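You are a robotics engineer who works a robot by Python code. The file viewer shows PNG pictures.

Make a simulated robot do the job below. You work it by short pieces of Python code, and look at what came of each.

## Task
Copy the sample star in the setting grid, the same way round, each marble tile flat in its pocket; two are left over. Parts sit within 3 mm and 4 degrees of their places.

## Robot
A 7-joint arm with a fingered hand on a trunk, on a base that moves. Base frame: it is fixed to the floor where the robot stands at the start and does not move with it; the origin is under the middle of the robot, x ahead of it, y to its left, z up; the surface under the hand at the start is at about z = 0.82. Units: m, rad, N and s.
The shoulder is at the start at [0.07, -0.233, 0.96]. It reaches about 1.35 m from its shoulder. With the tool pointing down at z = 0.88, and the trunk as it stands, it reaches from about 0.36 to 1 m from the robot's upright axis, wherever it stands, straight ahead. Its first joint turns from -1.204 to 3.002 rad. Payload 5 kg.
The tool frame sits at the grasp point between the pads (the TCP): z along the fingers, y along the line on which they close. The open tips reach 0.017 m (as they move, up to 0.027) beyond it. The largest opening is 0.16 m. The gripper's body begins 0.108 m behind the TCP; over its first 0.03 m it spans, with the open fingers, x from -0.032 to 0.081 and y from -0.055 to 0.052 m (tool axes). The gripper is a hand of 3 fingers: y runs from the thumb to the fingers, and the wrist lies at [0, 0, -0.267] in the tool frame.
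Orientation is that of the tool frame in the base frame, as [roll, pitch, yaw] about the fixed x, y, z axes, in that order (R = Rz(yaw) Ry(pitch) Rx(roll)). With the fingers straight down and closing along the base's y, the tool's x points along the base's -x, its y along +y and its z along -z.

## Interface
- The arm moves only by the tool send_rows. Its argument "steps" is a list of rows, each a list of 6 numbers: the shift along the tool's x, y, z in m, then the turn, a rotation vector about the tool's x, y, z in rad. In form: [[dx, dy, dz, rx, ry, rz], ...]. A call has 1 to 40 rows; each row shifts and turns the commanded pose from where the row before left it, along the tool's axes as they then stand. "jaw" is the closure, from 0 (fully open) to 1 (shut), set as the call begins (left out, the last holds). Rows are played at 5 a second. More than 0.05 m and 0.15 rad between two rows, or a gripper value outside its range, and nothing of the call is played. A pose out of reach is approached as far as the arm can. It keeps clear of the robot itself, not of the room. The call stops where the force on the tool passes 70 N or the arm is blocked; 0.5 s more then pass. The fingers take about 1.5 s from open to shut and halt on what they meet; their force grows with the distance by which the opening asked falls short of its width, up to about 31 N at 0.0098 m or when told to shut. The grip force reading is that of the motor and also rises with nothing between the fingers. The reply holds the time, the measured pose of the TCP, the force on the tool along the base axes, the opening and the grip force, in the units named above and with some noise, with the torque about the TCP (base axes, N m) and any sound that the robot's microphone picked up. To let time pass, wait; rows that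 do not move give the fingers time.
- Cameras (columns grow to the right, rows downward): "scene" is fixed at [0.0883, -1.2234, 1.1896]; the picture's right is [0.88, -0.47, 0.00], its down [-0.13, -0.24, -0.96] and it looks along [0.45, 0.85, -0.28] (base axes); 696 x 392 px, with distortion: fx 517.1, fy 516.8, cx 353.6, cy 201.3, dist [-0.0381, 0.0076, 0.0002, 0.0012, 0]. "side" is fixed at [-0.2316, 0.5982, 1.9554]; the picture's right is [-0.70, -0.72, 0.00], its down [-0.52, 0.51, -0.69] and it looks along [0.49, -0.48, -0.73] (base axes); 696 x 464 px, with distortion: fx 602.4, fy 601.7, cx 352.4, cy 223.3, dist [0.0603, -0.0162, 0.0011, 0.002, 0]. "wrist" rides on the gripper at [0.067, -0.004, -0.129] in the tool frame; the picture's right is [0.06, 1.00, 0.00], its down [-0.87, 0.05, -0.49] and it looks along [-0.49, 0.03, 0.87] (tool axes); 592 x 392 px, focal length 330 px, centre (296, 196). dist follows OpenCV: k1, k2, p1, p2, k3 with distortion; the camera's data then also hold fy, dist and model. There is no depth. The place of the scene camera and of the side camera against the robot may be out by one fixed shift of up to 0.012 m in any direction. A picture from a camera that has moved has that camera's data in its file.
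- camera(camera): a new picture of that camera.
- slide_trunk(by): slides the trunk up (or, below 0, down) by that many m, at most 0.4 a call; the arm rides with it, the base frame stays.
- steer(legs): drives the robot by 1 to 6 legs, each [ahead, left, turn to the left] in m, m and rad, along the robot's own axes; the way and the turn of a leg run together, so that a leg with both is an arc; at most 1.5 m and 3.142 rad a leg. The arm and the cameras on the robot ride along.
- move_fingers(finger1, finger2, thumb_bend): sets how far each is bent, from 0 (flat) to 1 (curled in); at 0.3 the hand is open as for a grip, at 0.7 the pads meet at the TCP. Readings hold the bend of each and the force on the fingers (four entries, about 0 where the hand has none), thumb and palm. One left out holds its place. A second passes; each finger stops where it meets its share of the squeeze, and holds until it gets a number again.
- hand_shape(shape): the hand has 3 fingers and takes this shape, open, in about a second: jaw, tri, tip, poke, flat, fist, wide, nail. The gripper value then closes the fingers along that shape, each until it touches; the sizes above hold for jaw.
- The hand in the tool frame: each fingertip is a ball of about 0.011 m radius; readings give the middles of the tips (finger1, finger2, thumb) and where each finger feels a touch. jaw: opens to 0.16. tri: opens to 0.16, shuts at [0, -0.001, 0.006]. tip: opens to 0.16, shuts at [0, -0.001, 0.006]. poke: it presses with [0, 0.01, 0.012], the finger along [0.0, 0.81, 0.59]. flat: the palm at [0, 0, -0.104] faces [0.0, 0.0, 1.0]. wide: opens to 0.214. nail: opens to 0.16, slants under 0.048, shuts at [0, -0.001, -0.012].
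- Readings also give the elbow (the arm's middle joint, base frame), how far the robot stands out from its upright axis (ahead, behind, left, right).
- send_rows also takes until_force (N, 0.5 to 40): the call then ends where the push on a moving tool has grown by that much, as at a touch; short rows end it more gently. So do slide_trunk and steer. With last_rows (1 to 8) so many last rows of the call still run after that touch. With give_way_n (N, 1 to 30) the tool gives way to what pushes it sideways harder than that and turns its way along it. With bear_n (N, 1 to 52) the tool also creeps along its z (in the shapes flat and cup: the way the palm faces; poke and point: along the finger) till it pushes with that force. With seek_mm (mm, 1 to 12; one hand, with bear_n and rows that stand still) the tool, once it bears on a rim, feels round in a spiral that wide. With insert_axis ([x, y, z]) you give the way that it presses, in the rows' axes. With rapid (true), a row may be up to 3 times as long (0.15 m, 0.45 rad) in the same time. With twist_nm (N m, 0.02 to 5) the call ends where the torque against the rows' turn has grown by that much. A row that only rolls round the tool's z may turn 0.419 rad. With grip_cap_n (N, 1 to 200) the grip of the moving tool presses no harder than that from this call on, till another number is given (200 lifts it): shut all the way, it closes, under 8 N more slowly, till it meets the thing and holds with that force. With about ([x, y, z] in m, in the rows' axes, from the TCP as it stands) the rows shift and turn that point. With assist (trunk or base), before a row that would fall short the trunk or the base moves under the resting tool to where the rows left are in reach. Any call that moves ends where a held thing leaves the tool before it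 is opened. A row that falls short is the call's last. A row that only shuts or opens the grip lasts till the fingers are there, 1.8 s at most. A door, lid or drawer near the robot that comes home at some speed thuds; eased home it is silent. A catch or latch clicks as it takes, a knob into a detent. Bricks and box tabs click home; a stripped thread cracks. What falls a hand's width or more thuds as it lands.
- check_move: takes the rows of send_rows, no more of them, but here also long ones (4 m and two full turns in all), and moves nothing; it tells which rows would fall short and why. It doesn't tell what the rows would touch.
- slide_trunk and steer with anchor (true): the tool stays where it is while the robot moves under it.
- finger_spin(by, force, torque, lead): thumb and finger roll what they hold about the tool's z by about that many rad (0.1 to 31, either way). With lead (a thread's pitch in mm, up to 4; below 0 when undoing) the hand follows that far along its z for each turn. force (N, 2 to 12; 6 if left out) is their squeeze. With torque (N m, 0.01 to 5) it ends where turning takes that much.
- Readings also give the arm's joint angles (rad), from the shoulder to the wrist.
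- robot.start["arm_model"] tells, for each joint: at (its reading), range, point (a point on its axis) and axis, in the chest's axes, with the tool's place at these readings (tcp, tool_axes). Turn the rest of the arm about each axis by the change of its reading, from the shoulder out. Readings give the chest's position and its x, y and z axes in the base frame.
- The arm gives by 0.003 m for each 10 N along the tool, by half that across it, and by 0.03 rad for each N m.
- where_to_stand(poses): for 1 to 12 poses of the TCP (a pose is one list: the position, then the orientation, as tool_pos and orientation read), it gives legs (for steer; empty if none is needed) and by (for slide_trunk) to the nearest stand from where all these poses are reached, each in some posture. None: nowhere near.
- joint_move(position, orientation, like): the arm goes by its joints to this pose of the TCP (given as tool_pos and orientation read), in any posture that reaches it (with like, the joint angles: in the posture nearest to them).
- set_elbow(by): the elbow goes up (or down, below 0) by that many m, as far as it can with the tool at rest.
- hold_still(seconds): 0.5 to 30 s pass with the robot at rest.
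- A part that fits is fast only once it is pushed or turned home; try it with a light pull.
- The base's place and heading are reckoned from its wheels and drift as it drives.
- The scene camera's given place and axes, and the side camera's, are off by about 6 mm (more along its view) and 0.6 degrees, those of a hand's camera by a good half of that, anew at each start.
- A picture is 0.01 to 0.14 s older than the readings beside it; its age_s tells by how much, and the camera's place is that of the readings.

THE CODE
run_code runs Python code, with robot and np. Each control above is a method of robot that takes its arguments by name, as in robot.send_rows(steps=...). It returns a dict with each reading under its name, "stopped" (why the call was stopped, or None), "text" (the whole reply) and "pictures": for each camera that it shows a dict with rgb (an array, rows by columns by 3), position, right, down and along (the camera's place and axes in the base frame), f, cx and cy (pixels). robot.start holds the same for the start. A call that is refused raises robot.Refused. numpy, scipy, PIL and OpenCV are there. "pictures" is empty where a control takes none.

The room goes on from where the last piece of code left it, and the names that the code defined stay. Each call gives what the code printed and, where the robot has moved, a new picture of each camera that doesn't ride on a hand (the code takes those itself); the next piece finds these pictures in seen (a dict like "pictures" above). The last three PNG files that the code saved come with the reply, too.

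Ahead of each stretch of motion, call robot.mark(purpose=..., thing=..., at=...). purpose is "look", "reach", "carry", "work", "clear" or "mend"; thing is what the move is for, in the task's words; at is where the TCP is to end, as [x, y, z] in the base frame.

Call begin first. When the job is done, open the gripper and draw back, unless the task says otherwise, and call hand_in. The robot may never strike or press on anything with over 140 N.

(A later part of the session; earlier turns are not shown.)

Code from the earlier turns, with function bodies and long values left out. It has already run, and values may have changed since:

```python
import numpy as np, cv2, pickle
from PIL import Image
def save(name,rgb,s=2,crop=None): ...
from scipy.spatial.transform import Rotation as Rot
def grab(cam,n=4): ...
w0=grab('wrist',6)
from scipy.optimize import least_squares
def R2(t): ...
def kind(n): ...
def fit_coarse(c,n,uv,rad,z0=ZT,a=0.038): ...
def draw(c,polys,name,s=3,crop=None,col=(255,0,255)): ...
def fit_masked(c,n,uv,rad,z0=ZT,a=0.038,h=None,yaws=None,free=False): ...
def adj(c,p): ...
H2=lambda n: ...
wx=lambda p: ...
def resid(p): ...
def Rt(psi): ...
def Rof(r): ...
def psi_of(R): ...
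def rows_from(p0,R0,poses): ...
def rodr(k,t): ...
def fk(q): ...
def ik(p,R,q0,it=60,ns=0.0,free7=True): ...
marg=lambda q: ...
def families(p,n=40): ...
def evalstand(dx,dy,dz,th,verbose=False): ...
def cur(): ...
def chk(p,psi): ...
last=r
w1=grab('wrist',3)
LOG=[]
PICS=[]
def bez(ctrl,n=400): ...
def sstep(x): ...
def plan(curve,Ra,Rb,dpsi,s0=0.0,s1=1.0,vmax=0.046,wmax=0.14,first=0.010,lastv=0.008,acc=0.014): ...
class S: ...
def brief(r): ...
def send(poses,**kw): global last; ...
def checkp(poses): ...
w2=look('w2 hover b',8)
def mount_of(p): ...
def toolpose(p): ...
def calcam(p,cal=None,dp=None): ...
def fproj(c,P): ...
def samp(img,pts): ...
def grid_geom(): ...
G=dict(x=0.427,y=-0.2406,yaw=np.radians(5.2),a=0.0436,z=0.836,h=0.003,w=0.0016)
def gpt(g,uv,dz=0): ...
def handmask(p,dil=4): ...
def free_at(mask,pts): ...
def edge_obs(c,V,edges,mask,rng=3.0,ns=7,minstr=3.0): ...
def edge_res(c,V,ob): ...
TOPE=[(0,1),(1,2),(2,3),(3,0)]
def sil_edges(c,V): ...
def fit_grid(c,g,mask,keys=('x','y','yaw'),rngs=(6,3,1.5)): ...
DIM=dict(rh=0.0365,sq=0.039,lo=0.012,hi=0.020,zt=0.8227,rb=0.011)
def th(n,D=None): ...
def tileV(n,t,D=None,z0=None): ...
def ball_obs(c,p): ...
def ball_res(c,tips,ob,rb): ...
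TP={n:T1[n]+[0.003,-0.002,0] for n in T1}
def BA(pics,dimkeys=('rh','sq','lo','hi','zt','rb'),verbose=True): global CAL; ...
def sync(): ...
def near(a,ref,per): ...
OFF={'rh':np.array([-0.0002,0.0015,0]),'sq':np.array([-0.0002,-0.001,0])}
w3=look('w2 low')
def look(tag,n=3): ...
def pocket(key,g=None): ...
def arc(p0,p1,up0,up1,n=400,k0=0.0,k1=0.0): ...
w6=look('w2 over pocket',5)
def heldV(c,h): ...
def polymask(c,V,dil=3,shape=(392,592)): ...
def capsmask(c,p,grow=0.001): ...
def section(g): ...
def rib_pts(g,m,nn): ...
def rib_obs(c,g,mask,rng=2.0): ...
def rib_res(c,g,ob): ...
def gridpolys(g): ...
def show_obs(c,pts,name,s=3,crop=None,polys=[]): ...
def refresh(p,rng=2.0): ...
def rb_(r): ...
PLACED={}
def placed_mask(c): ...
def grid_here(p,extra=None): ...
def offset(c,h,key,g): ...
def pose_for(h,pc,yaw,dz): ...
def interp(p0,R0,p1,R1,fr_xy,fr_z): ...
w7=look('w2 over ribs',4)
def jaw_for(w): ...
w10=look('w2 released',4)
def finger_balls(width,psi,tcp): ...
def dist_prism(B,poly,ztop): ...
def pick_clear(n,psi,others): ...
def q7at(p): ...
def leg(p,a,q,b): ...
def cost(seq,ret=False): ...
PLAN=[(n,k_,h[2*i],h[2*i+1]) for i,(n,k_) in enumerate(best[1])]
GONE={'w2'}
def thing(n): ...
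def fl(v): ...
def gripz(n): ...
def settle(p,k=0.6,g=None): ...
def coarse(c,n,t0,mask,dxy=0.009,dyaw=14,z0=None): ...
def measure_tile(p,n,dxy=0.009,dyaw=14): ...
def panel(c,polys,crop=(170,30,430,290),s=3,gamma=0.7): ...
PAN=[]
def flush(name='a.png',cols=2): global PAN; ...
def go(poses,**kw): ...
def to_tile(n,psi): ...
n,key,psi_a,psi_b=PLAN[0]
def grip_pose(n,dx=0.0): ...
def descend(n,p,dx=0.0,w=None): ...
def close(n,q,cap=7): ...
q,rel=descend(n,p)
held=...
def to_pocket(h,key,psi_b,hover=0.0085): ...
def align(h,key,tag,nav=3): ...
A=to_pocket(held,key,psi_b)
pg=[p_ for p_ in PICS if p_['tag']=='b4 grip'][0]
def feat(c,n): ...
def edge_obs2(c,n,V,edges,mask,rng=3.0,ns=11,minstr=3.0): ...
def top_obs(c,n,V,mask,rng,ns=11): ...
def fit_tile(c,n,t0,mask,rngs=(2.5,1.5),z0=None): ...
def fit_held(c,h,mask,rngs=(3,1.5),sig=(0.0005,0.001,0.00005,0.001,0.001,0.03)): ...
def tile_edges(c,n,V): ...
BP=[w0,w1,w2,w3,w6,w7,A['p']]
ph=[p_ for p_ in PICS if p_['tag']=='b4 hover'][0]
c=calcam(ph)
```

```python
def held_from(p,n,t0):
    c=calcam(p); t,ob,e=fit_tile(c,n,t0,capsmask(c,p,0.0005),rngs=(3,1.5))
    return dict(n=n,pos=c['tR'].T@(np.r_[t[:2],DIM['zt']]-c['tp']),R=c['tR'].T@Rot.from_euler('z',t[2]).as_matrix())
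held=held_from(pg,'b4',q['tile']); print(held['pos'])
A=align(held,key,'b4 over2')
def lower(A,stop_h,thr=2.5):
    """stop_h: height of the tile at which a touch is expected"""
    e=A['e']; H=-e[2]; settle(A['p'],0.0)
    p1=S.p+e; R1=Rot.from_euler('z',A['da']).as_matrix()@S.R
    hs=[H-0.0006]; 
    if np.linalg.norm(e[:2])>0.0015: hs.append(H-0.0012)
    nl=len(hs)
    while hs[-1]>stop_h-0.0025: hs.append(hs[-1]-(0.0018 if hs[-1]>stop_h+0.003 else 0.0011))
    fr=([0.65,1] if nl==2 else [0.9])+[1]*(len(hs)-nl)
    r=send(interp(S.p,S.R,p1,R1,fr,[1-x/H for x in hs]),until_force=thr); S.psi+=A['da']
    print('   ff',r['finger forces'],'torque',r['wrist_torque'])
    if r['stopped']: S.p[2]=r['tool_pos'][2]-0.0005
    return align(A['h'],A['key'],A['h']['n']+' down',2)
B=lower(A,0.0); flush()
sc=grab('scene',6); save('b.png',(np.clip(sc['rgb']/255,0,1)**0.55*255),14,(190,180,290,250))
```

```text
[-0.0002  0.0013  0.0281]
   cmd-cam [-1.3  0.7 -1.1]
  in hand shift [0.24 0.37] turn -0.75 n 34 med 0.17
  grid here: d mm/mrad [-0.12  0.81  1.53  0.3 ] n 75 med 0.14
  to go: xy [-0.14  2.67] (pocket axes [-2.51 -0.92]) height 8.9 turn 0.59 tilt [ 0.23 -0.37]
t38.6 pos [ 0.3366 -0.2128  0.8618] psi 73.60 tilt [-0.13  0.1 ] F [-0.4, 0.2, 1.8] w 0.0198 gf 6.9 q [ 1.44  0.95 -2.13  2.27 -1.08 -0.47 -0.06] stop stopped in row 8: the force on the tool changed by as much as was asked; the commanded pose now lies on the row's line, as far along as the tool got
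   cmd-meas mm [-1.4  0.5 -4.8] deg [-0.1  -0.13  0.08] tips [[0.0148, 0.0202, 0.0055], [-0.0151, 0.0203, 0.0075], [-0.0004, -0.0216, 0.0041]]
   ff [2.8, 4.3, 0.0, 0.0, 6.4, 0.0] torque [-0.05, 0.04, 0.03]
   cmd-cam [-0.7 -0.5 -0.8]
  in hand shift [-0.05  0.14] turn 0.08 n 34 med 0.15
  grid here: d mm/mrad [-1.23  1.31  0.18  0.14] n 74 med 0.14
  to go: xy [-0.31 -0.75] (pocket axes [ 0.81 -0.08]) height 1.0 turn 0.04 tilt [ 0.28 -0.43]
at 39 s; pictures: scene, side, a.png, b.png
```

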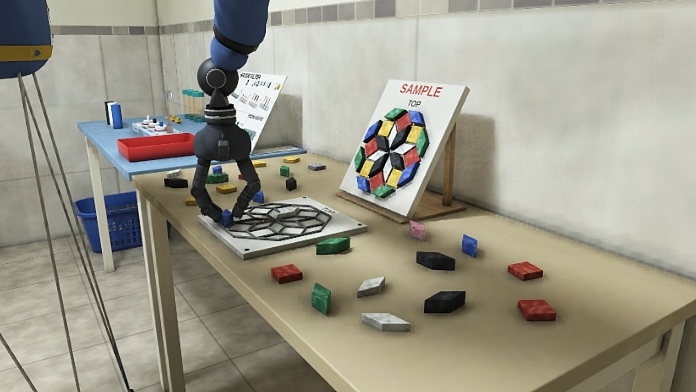

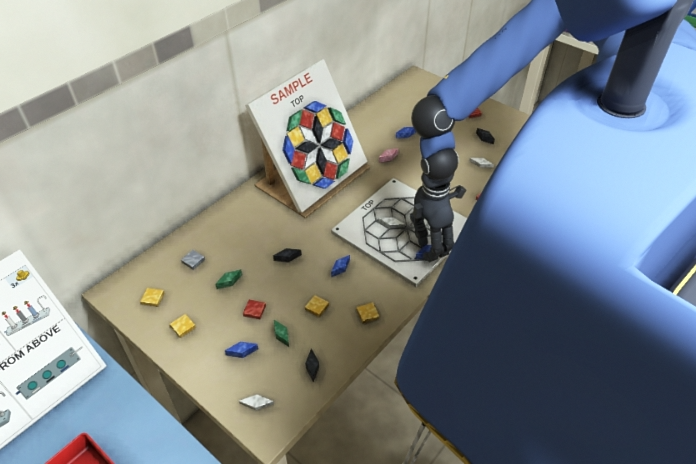

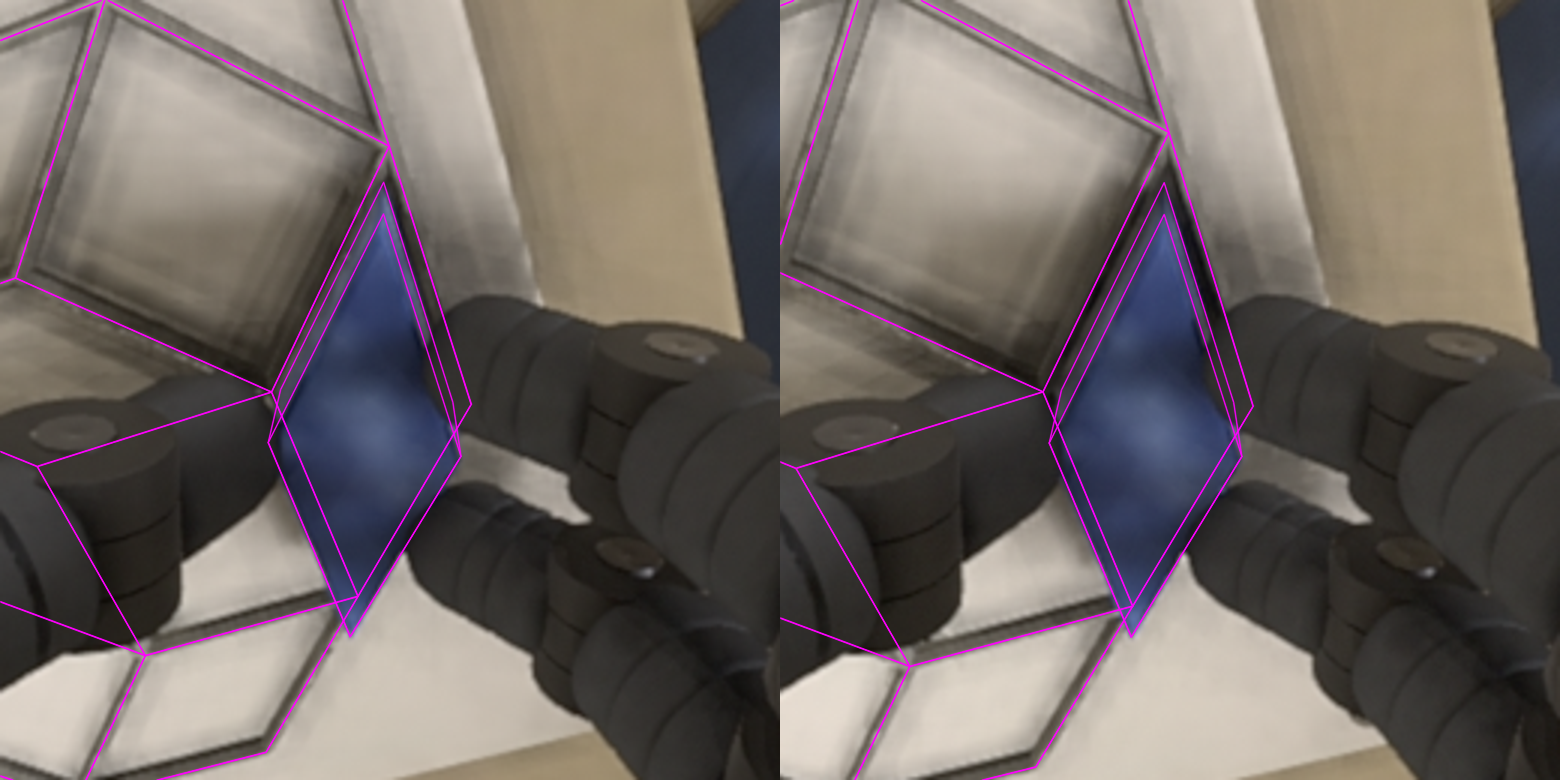

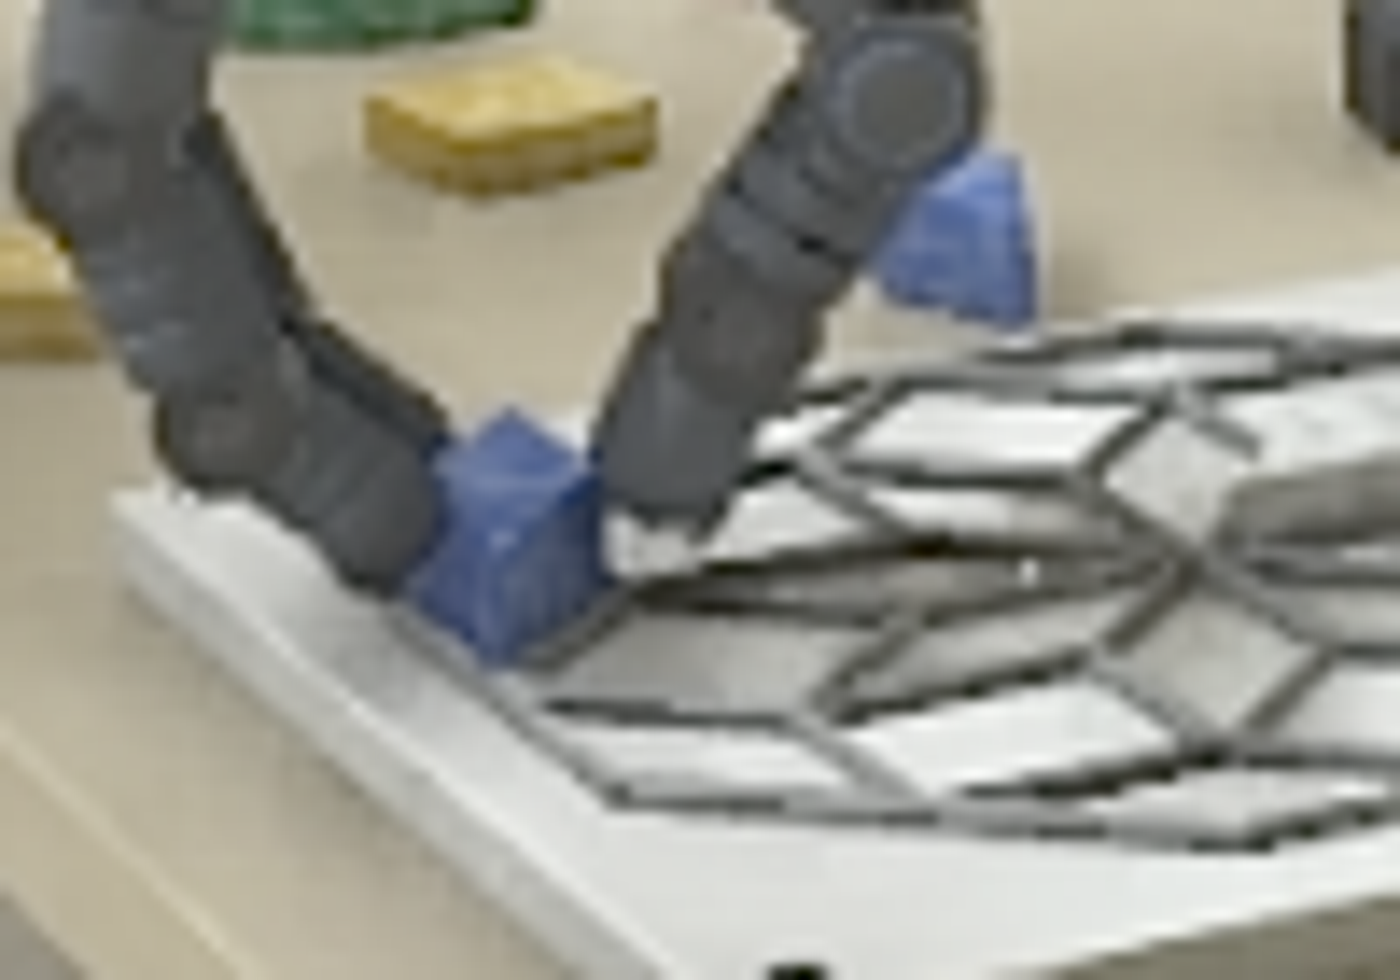

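```python
def release(B,w=None):
    n=B['h']['n']; key=B['key']; w=w or (0.029 if kind(n)=='rh' else last['width']+0.009)
    robot.mark(purpose='clear',thing=thing(n),at=fl(S.p))
    r=send([(S.p,S.R)],jaw=jaw_for(w)); print('   ff',r['finger forces'],[l for l in r['text'].split('\n') if 'sound' in l])
    PLACED[key]=n
    p=look(n+' released',2); c=calcam(p); g=grid_here(p); pc,pa=pocket(key,g); t0=np.r_[pc[:2],pa]
    mk=capsmask(c,p,0.0007); t1=coarse(c,n,t0,mk,0.004,6,z0=g['z']); t,ob,e=fit_tile(c,n,t1,mk,z0=g['z'])
    d=R2(-pa)@(t[:2]-pc[:2]); print(f'  SEATED? {n} in {key}: off {(d*1000).round(2)} mm, {np.degrees(t[2]-pa):.2f} deg, n {len(ob)} rms {e:.2f}')
    PAN.append(panel(c,[(tileV(n,t0,z0=g['z']),None)]))
    # where the tool truly is
    t_,R_=toolpose(p); true=t_-np.array([g['x']-G['x'],g['y']-G['y'],g['z']-G['z']]); print('   cmd-true',((S.p-true)*1000).round(1))
    S.p=S.p+0.5*(true-S.p); S.R=Rot.from_rotvec(0.4*Rot.from_matrix(R_@S.R.T).as_rotvec()).as_matrix()@S.R
    ok=(abs(d[0])<(0.003 if kind(n)=='rh' else 0.0016)) and abs(d[1])<0.0016 and abs(np.degrees(t[2]-pa))<3
    return ok
ok=release(B)
if ok:
    n,key,psi_a,psi_b=PLAN[1]
    p,k_,e=to_tile(n,psi_a)
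    assert k_>15 and e<0.7
    q,rel=descend(n,p)
    if abs(rel[0])<0.003 and abs(rel[1]-0.0015)<0.003 and rel[2]<0.0212:
        held,r=close(n,q)
flush()
```

```text
t39.6 pos [ 0.3367 -0.2128  0.8615] psi 73.60 tilt [-0.13  0.1 ] F [0.0, 1.0, -0.5] w 0.0292 gf 0.2 q [ 1.44  0.95 -2.13  2.27 -1.08 -0.47 -0.06] stop None
   cmd-meas mm [-1.5  0.5 -0.2] deg [-0.1  -0.13  0.08] tips [[0.015, 0.0256, 0.0064], [-0.0147, 0.0246, 0.0072], [0.0001, -0.0259, 0.0044]]
   ff [0.1, 0.0, 0.0, 0.1, 0.1, 0.1] []
  grid here: d mm/mrad [-1.31  1.29 -0.12  0.25] n 76 med 0.16
  SEATED? b4 in ('out', 3): off [-1.34  0.24] mm, 0.26 deg, n 44 rms 0.25
   cmd-true [-2.1  0.8 -0.3]
t42.8 pos [ 0.4581 -0.5972  0.8682] psi 19.51 tilt [-0.02 -0.11] F [0.0, -0.5, 0.2] w 0.0296 gf 0.2 q [ 1.56  1.34 -2.11  1.7  -1.03 -0.08 -0.  ] stop None
   cmd-meas mm [ 2.6 -0.8 -1.2] deg [ 0.11 -0.02 -0.01] tips [[0.015, 0.0256, 0.0064], [-0.0147, 0.0246, 0.0072], [0.0001, -0.0259, 0.0044]]
   cmd-cam [ 3.1 -0.7  1. ] 13 rows
  w3: moved [-2.7  4.9] mm 1.4 deg; n 43 rms 0.45
t45.6 pos [ 0.4583 -0.5931  0.839 ] psi 20.83 tilt [-0.19  0.02] F [0.0, -0.4, -0.2] w 0.038 gf 0.1 q [ 1.51  1.32 -2.11  1.67 -0.98 -0.08 -0.02] stop stopped in row 11: the force on the tool changed by as much as was asked; the commanded pose now lies on the row's line, as far along as the tool got
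   cmd-meas mm [-0.3 -0.  -3.8] deg [-0.02 -0.19  0.04] tips [[0.015, 0.0288, 0.0058], [-0.015, 0.0292, 0.0057], [0.0002, -0.0313, 0.0046]]
   cmd-cam [ 0.1  1.1 -0.3]
  w3: moved [ 0.4 -0.1] mm 0.4 deg; n 42 rms 0.40
  tile in tool mm [-1.   2.2 19.2] yaw 0.3
t46.9 pos [ 0.4584 -0.5931  0.8392] psi 20.83 tilt [-0.15 -0.09] F [-0.4, -0.9, 0.8] w 0.0206 gf 6.0 q [ 1.51  1.32 -2.11  1.67 -0.98 -0.08 -0.02] stop None
   cmd-meas mm [-0.3 -0.3 -0.6] deg [ 0.06 -0.05  0.09] tips [[0.0156, 0.0201, 0.0052], [-0.0148, 0.0197, 0.0065], [-0.0001, -0.0222, 0.0045]]
   ff [1.1, 2.3, 0.0, 0.0, 3.8, 0.0] touch [[0.0118, 0.0112, 0.0069], [-0.0119, 0.0121, 0.0076], [-0.0017, -0.0148, 0.0074]] mean F [0.01, -0.05, 0.37]
  held mm [-1.1  0.4 19.4] yaw -0.6 n 34 rms 0.42
at 47 s; pictures: scene, side, a.png
```

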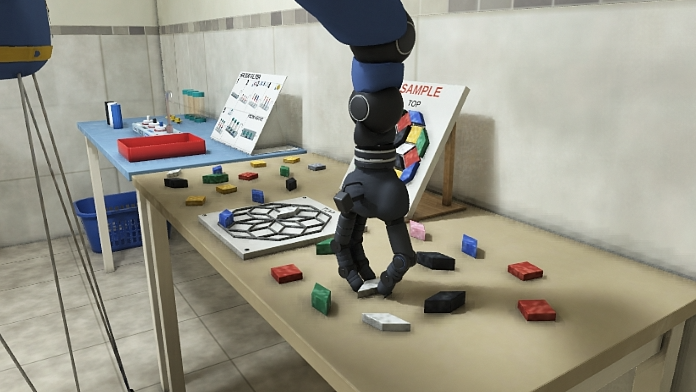

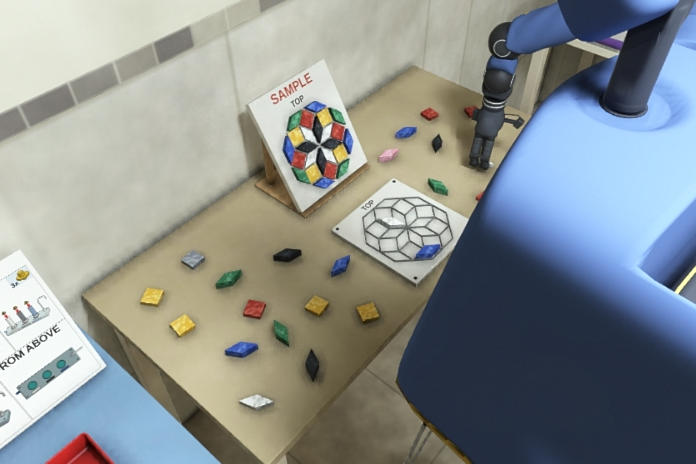

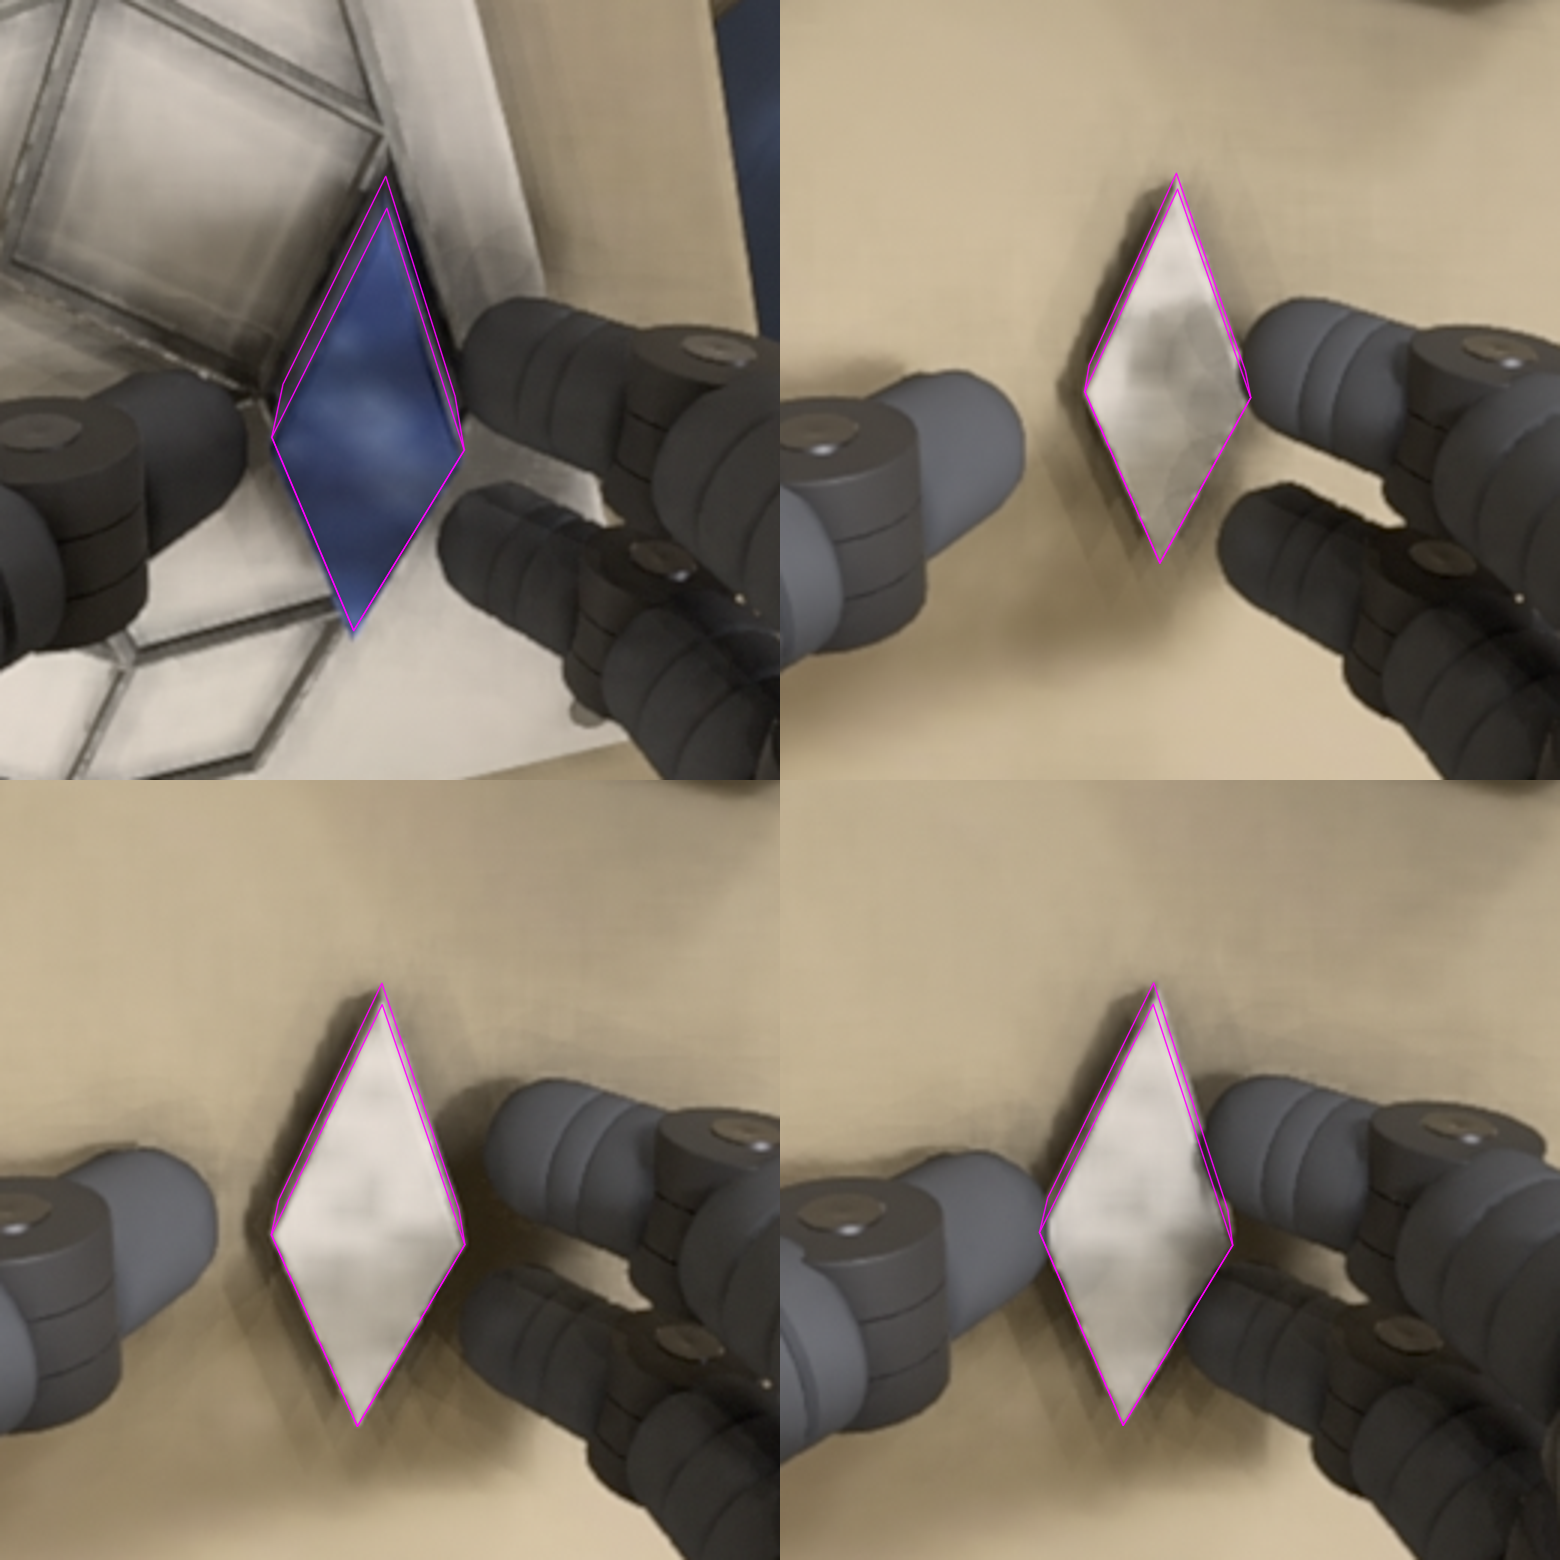

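```python
for n_ in TP:
    if n_ not in GONE and n_ not in('pink','g3','k1','b3'):
        TP[n_]=TP[n_]+([-0.0023,0.0045,0] if TP[n_][1]<-0.3 else [-0.0018,0.0005,0])
def good(B,tol=0.0012):
    pc,pa=pocket(B['key'],B['g']); d=R2(-pa)@B['e'][:2]; da=abs(B['da'])
    if kind(B['h']['n'])=='rh': gap=abs(d[0])*0.383+abs(d[1])*0.924+da*0.03
    else: gap=np.abs(d).max()+da*0.02
    print('  worst side off mm',round(gap*1000,2)); return gap<tol
A=to_pocket(held,key,psi_b)
assert A['nob']>15 and np.linalg.norm(A['e'][:2])<0.005
B=lower(A,0.005)
if good(B,0.0014) and -B['e'][2]<0.0065: ok=release(B)
flush()
```

```text
t50.0 pos [ 0.3946 -0.2626  0.8598] psi 28.45 tilt [0.32 0.13] F [0.3, -0.1, -0.4] w 0.0191 gf 7.1 q [ 1.44  1.02 -2.07  2.15 -1.08 -0.38  0.55] stop None
   cmd-meas mm [-1.3 -0.5  0.9] deg [-0.13  0.32  0.06] tips [[0.0156, 0.0201, 0.0052], [-0.0148, 0.0197, 0.0065], [-0.0007, -0.0225, 0.0051]]
   ff [2.6, 3.3, 0.1, 0.0, 5.7, 0.0] touch [[0.0123, 0.0114, 0.0073], [-0.0124, 0.0113, 0.0065], [-0.0002, -0.0135, 0.0072]] 13 rows
   cmd-cam [-1.4  0.3  1.9]
  in hand shift [-0.04  0.25] turn -0.12 n 31 med 0.27
  grid here: d mm/mrad [-1.95 -0.73 -0.86 -0.68] n 137 med 0.16
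  to go: xy [-3.29 -0.61] (pocket axes [ 3.19 -0.99]) height 7.3 turn 0.19 tilt [-0.34 -0.17]
t51.4 pos [ 0.3914 -0.2638  0.858 ] psi 28.45 tilt [0.32 0.13] F [0.2, 0.0, 0.8] w 0.0192 gf 6.6 q [ 1.44  1.03 -2.08  2.15 -1.07 -0.39  0.55] stop stopped in row 5: the force on the tool changed by as much as was asked; the commanded pose now lies on the row's line, as far along as the tool got
   cmd-meas mm [-1.4  0.1 -2.9] deg [-0.13  0.32  0.24] tips [[0.0156, 0.0201, 0.0052], [-0.0148, 0.0197, 0.0065], [-0.0007, -0.0225, 0.0051]]
   ff [2.8, 3.4, 0.0, 0.0, 6.7, 0.0] torque [0.01, -0.02, -0.01]
   cmd-cam [-1.3  1.2 -0.1]
  in hand shift [-0.01  0.01] turn 0.13 n 30 med 0.21
  grid here: d mm/mrad [-1.55 -0.69  0.47  0.25] n 142 med 0.13
  to go: xy [0.47 0.76] (pocket axes [-0.78 -0.45]) height 5.1 turn 0.03 tilt [-0.39 -0.25]
  worst side off mm 0.73
t52.7 pos [ 0.3913 -0.2638  0.8579] psi 28.45 tilt [0.32 0.13] F [-0.1, -0.2, 0.7] w 0.0293 gf 0.1 q [ 1.44  1.03 -2.08  2.15 -1.07 -0.39  0.55] stop None
   cmd-meas mm [-1.3  0.1 -0.4] deg [-0.13  0.32  0.24] tips [[0.0151, 0.0248, 0.0069], [-0.0151, 0.025, 0.007], [-0.0002, -0.0275, 0.0046]]
   ff [0.1, 0.1, 0.0, 0.1, 0.4, 0.0] []
  grid here: d mm/mrad [-1.47 -0.72  0.39  0.34] n 146 med 0.15
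  SEATED? w3 in ('in', 4): off [ 0.87 -0.21] mm, 0.42 deg, n 41 rms 0.44
   cmd-true [-2.7  0.4  0.2]
at 53 s; pictures: scene, side, a.png
```

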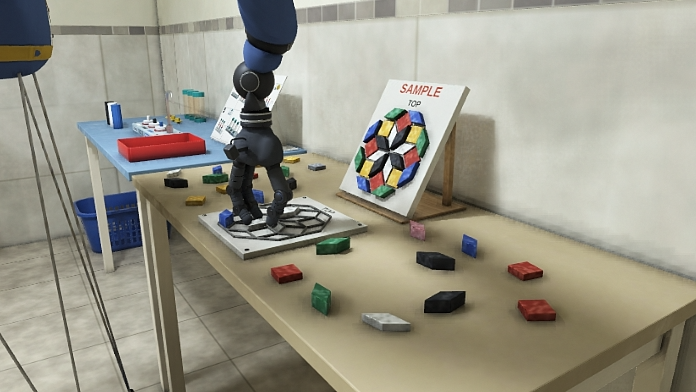

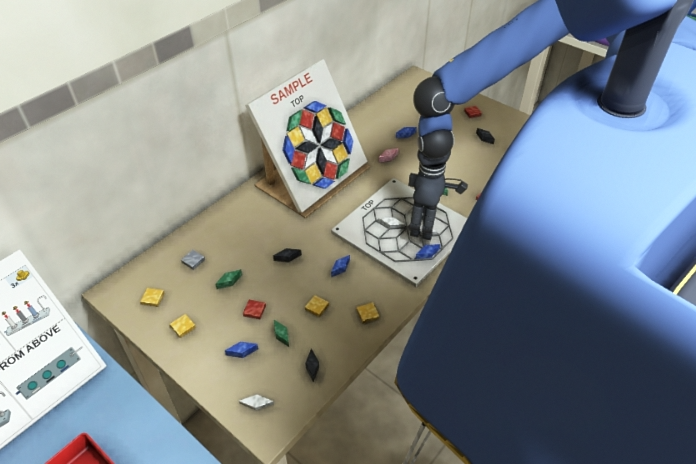

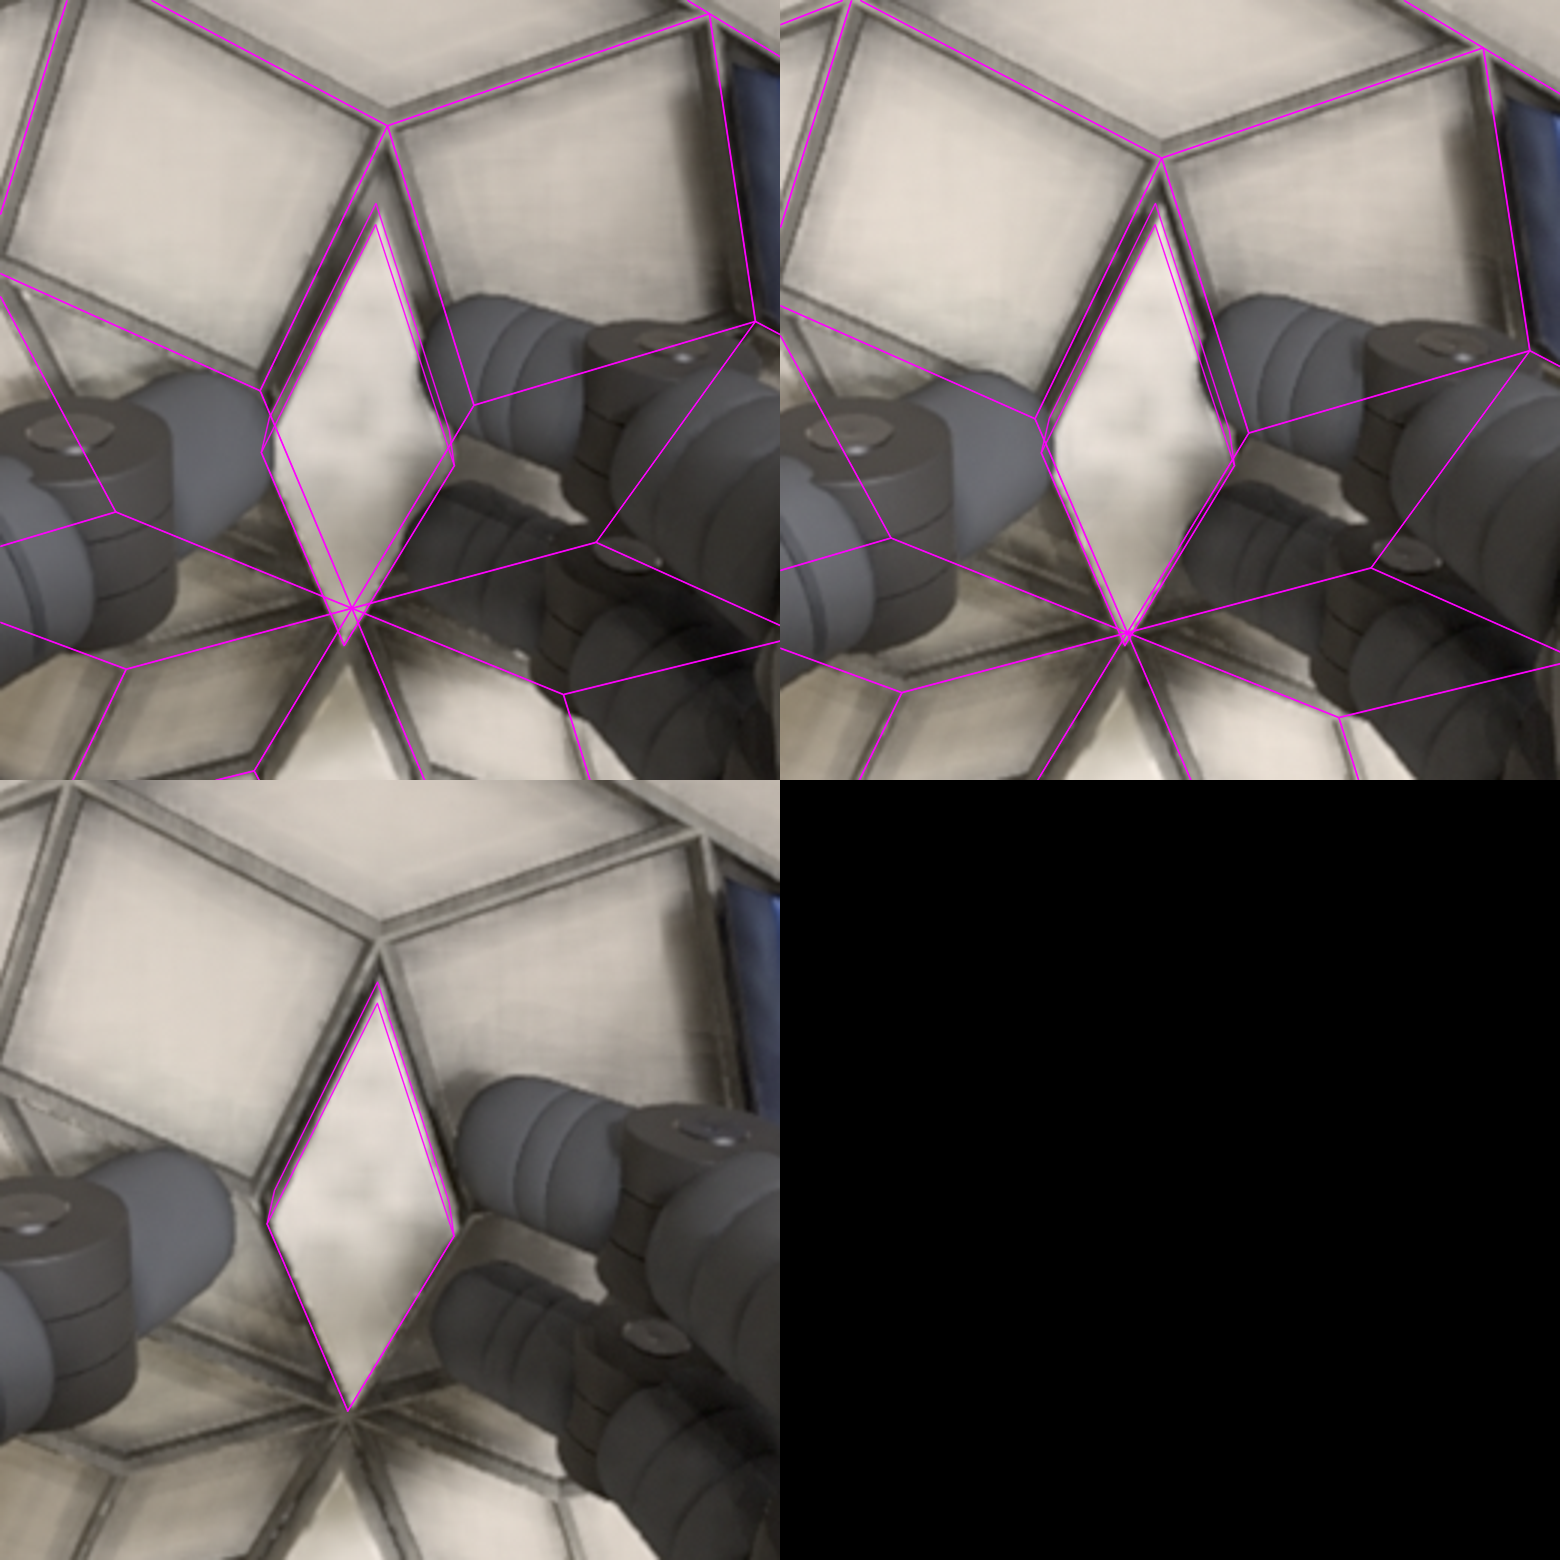

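```python
def panel(c,polys,crop=(185,45,415,275),s=2.2,gamma=0.65):
    d=dict(c); d['rgb']=np.clip(c['rgb']/255,0,1)**gamma*255; draw(d,polys,'_t.png',s,crop); im=np.array(Image.open('_t.png')); import os; os.remove('_t.png'); return im
def brief(r):
    R=Rof(r)
    return f"t{r['clock']} pos {np.array(r['tool_pos'])} psi {np.degrees(psi_of(R)):.1f} F {r['contact_force']} w {r['width']} gf {r['grasp_force']} qm {marg(np.array(r['joint angles'])):.2f} q7 {r['joint angles'][6]} stop {(r['stopped'] or '')[:45]}"
def send(poses,**kw):
    global last
    rows=rows_from(S.p,S.R,poses)
    r=robot.send_rows(steps=rows,**kw); last=r
    LOG.append(dict(cmd=poses[-1],r={k:v for k,v in r.items() if k!='pictures'},kw=kw))
    S.p,S.R=np.array(poses[-1][0]),poses[-1][1]
    print(brief(r))
    for l in r['text'].split('\n'):
        if 'sound' in l or 'heard' in l or 'thud' in l: print('  !!',l)
    return r
def lower(A,stop_h,thr=2.5,gain=0.85):
    e=A['e']*[gain,gain,1]; H=-e[2]
    p1=S.p+e; R1=Rot.from_euler('z',A['da']).as_matrix()@S.R
    hs=[H-0.0006]
    if np.linalg.norm(e[:2])>0.0015: hs.append(H-0.0012)
    nl=len(hs)
    while hs[-1]>stop_h-0.0028: hs.append(hs[-1]-(0.0018 if hs[-1]>stop_h+0.003 else 0.0011))
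    fr=([0.65,1] if nl==2 else [0.9])+[1]*(len(hs)-nl)
    r=send(interp(S.p,S.R,p1,R1,fr,[1-x/H for x in hs]),until_force=thr); S.psi+=A['da']
    print('   ff',r['finger forces'])
    if r['stopped']: S.p[2]=r['tool_pos'][2]-0.0005
    return align(A['h'],A['key'],A['h']['n']+' down',2)
def pick(i,dx=0.0):
    global n,key,psi_a,psi_b,p,q,held,r
    n,key,psi_a,psi_b=PLAN[i]; print('==',n,key)
    p,k_,e=to_tile(n,psi_a)
    assert k_>14 and e<0.75,'tile fit'
    q,rel=descend(n,p,dx)
    o=OFF[kind(n)]+[dx,0,0]
    assert abs(rel[0]-o[0])<0.0028 and abs(rel[1]-o[1])<0.003,'off centre'
    assert rel[2]<0.0212 if th(n)<0.015 else 0.0265<rel[2]<0.0302,'height'
    held,r=close(n,q)
    assert min(r['finger forces'][0],r['finger forces'][1])>0.5 and r['finger forces'][4]>2,'grip'
def place(stop_h=0.005,hover=0.009,maxh=0.0066,w=None):
    global A,B,ok
    A=to_pocket(held,key,psi_b,hover)
    assert A['nob']>14 and np.linalg.norm(A['e'][:2])<0.005 and abs(A['x'][5])<0.06,'align'
    B=lower(A,stop_h)
    assert good(B,0.0014) and -B['e'][2]<maxh,'not ready to release'
    ok=release(B,w); assert ok,'seat'
try:
    pick(2); place()
finally: flush(cols=3)
```

```text
== w1 ('in', 2)
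t56.5 pos [0.3202 0.3221 0.8687] psi 42.3 F [-0.4, -0.4, -0.1] w 0.029 gf 0.0 qm 0.24 q7 1.241 stop 
   cmd-cam [ 1.  -1.4 -0.4] 17 rows
  w1: moved [0.8 3.1] mm 2.2 deg; n 41 rms 0.30
t59.1 pos [0.3226 0.3245 0.8393] psi 44.3 F [-0.3, 0.3, -0.1] w 0.0374 gf 0.1 qm 0.23 q7 1.18 stop stopped in row 10: the force on the tool chan
   cmd-cam [ 0.4 -0.8 -1. ]
  w1: moved [-1.  -0.2] mm 0.0 deg; n 44 rms 0.39
  tile in tool mm [ 1.   1.3 20.2] yaw 0.2
t61.2 pos [0.3221 0.324  0.8392] psi 44.3 F [0.8, 0.6, 2.4] w 0.0202 gf 7.4 qm 0.23 q7 1.18 stop 
   ff [1.6, 3.5, 0.1, 0.0, 4.6, 0.0] touch [[0.0115, 0.0129, 0.0062], [-0.0121, 0.0113, 0.0072], [0.0016, -0.0119, 0.0071]] mean F [-0.16, 0.03, 0.51]
  held mm [ 0.9  1.2 20. ] yaw -2.1 n 35 rms 0.45
t62.4 pos [0.3227 0.3233 0.8631] psi 44.5 F [0.4, -0.7, -0.7] w 0.0075 gf 0.0 qm 0.24 q7 1.199 stop stopped in row 4: the held thing left the too
   ff [0.0, 0.1, 0.0, 0.1, 0.0, 0.0] touch None 18 rows
Traceback (most recent call last):
  File "code40", line 48, in <module>
    pick(2); place()
             ~~~~~^^
  File "code40", line 42, in place
    A=to_pocket(held,key,psi_b,hover)
  File "code34", line 10, in to_pocket
    assert not r['stopped'],r['stopped']
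           ^^^^^^^^^^^^^^^^
AssertionError: stopped in row 4: the held thing left the tool; the commanded pose is now the measured one
at 62 s; pictures: scene, side, a.png
```

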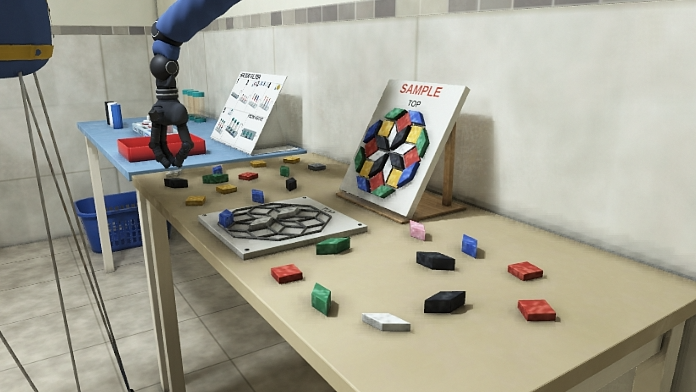

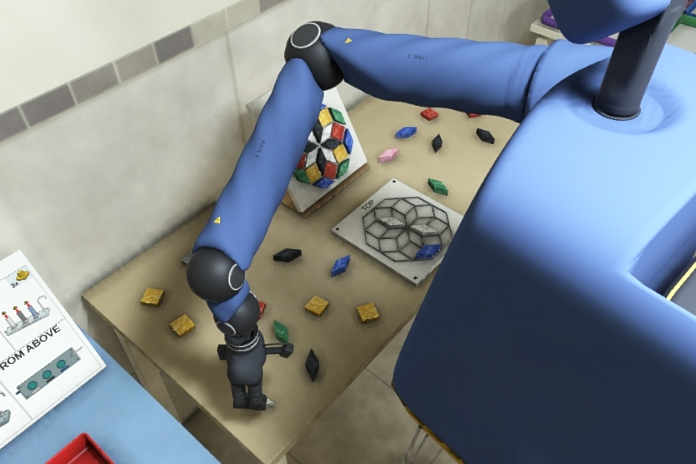

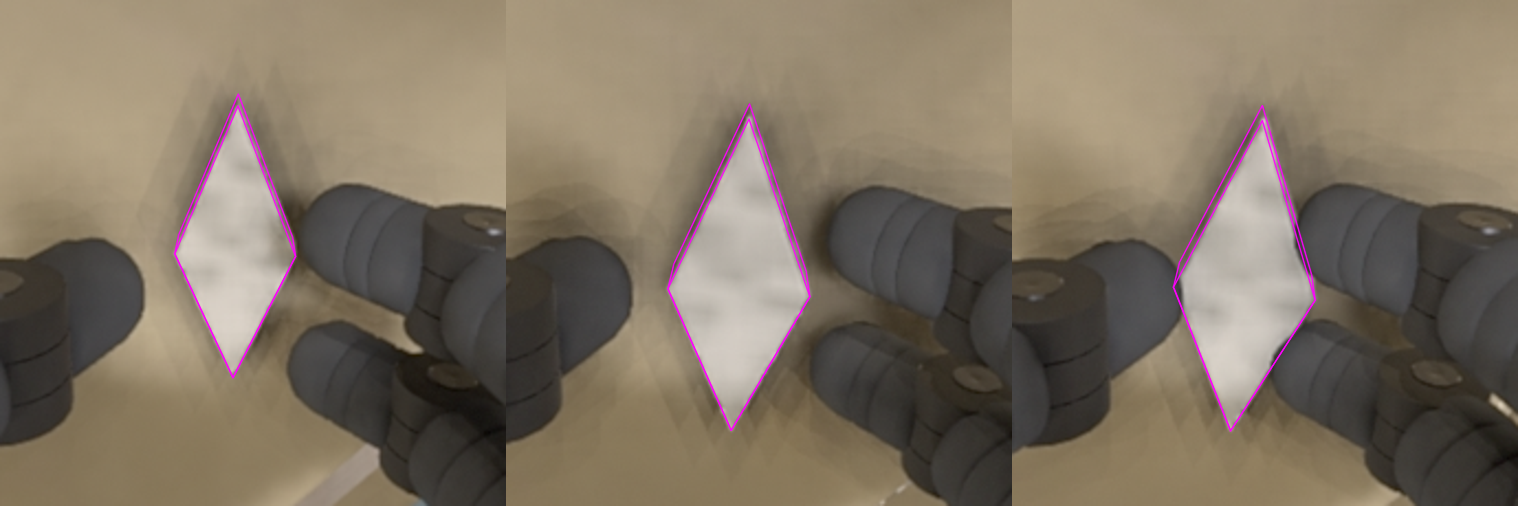

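```python
print(last['text'])
p=look('w1 slipped',3); sync(); GONE.discard('w1')
t,ob,e=measure_tile(p,'w1',0.010,20); c=calcam(p)
draw(c,[(tileV('w1',t),None)],'a.png',4,(170,30,430,290))
sc=grab('scene',4); save('b.png',(np.clip(sc['rgb']/255,0,1)**0.6*255),12,(135,125,225,200))
```

```text
clock: 62.4
tool_pos: [0.3227, 0.3233, 0.8631]
orientation: [-3.137, 0.003, -2.365]
contact_force: [0.4, -0.7, -0.7]
wrist_torque: [0.01, -0.03, -0.01]
width: 0.0075
grasp_force: 0.0
shape: tip
bend: [0.68, 0.69, 0.68]
finger forces: [0.0, 0.1, 0.0, 0.1, 0.0, 0.0]
fingertips: [[0.015, 0.0146, 0.0059], [-0.0151, 0.0121, 0.0057], [0.0001, -0.0154, 0.003]]
joint angles: [1.431, -0.162, -2.016, 1.829, -1.197, -0.248, 1.199]
elbow: [0.4913, -0.0316, 1.3861]
joints allow a turn about the tool's z of: [1.745, -4.363]
trunk travel left (down, up): [-0.867, 0.073]
robot x, y, heading: [-0.1199, 0.0772, -0.002]
stands out: [0.701, 0.28, 0.319, 0.313]
chest position: [-0.1119, 0.0784, 1.4771]
chest axes: [[1.0, -0.0022, -0.0044], [0.0022, 1.0, 0.0], [0.0044, 0.0, 1.0]]
stopped in row 4: the held thing left the tool; the commanded pose is now the measured one
  w1: moved [-1.5 -2.9] mm -5.9 deg; n 24 rms 0.25
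at 62 s; pictures: a.png, b.png
```

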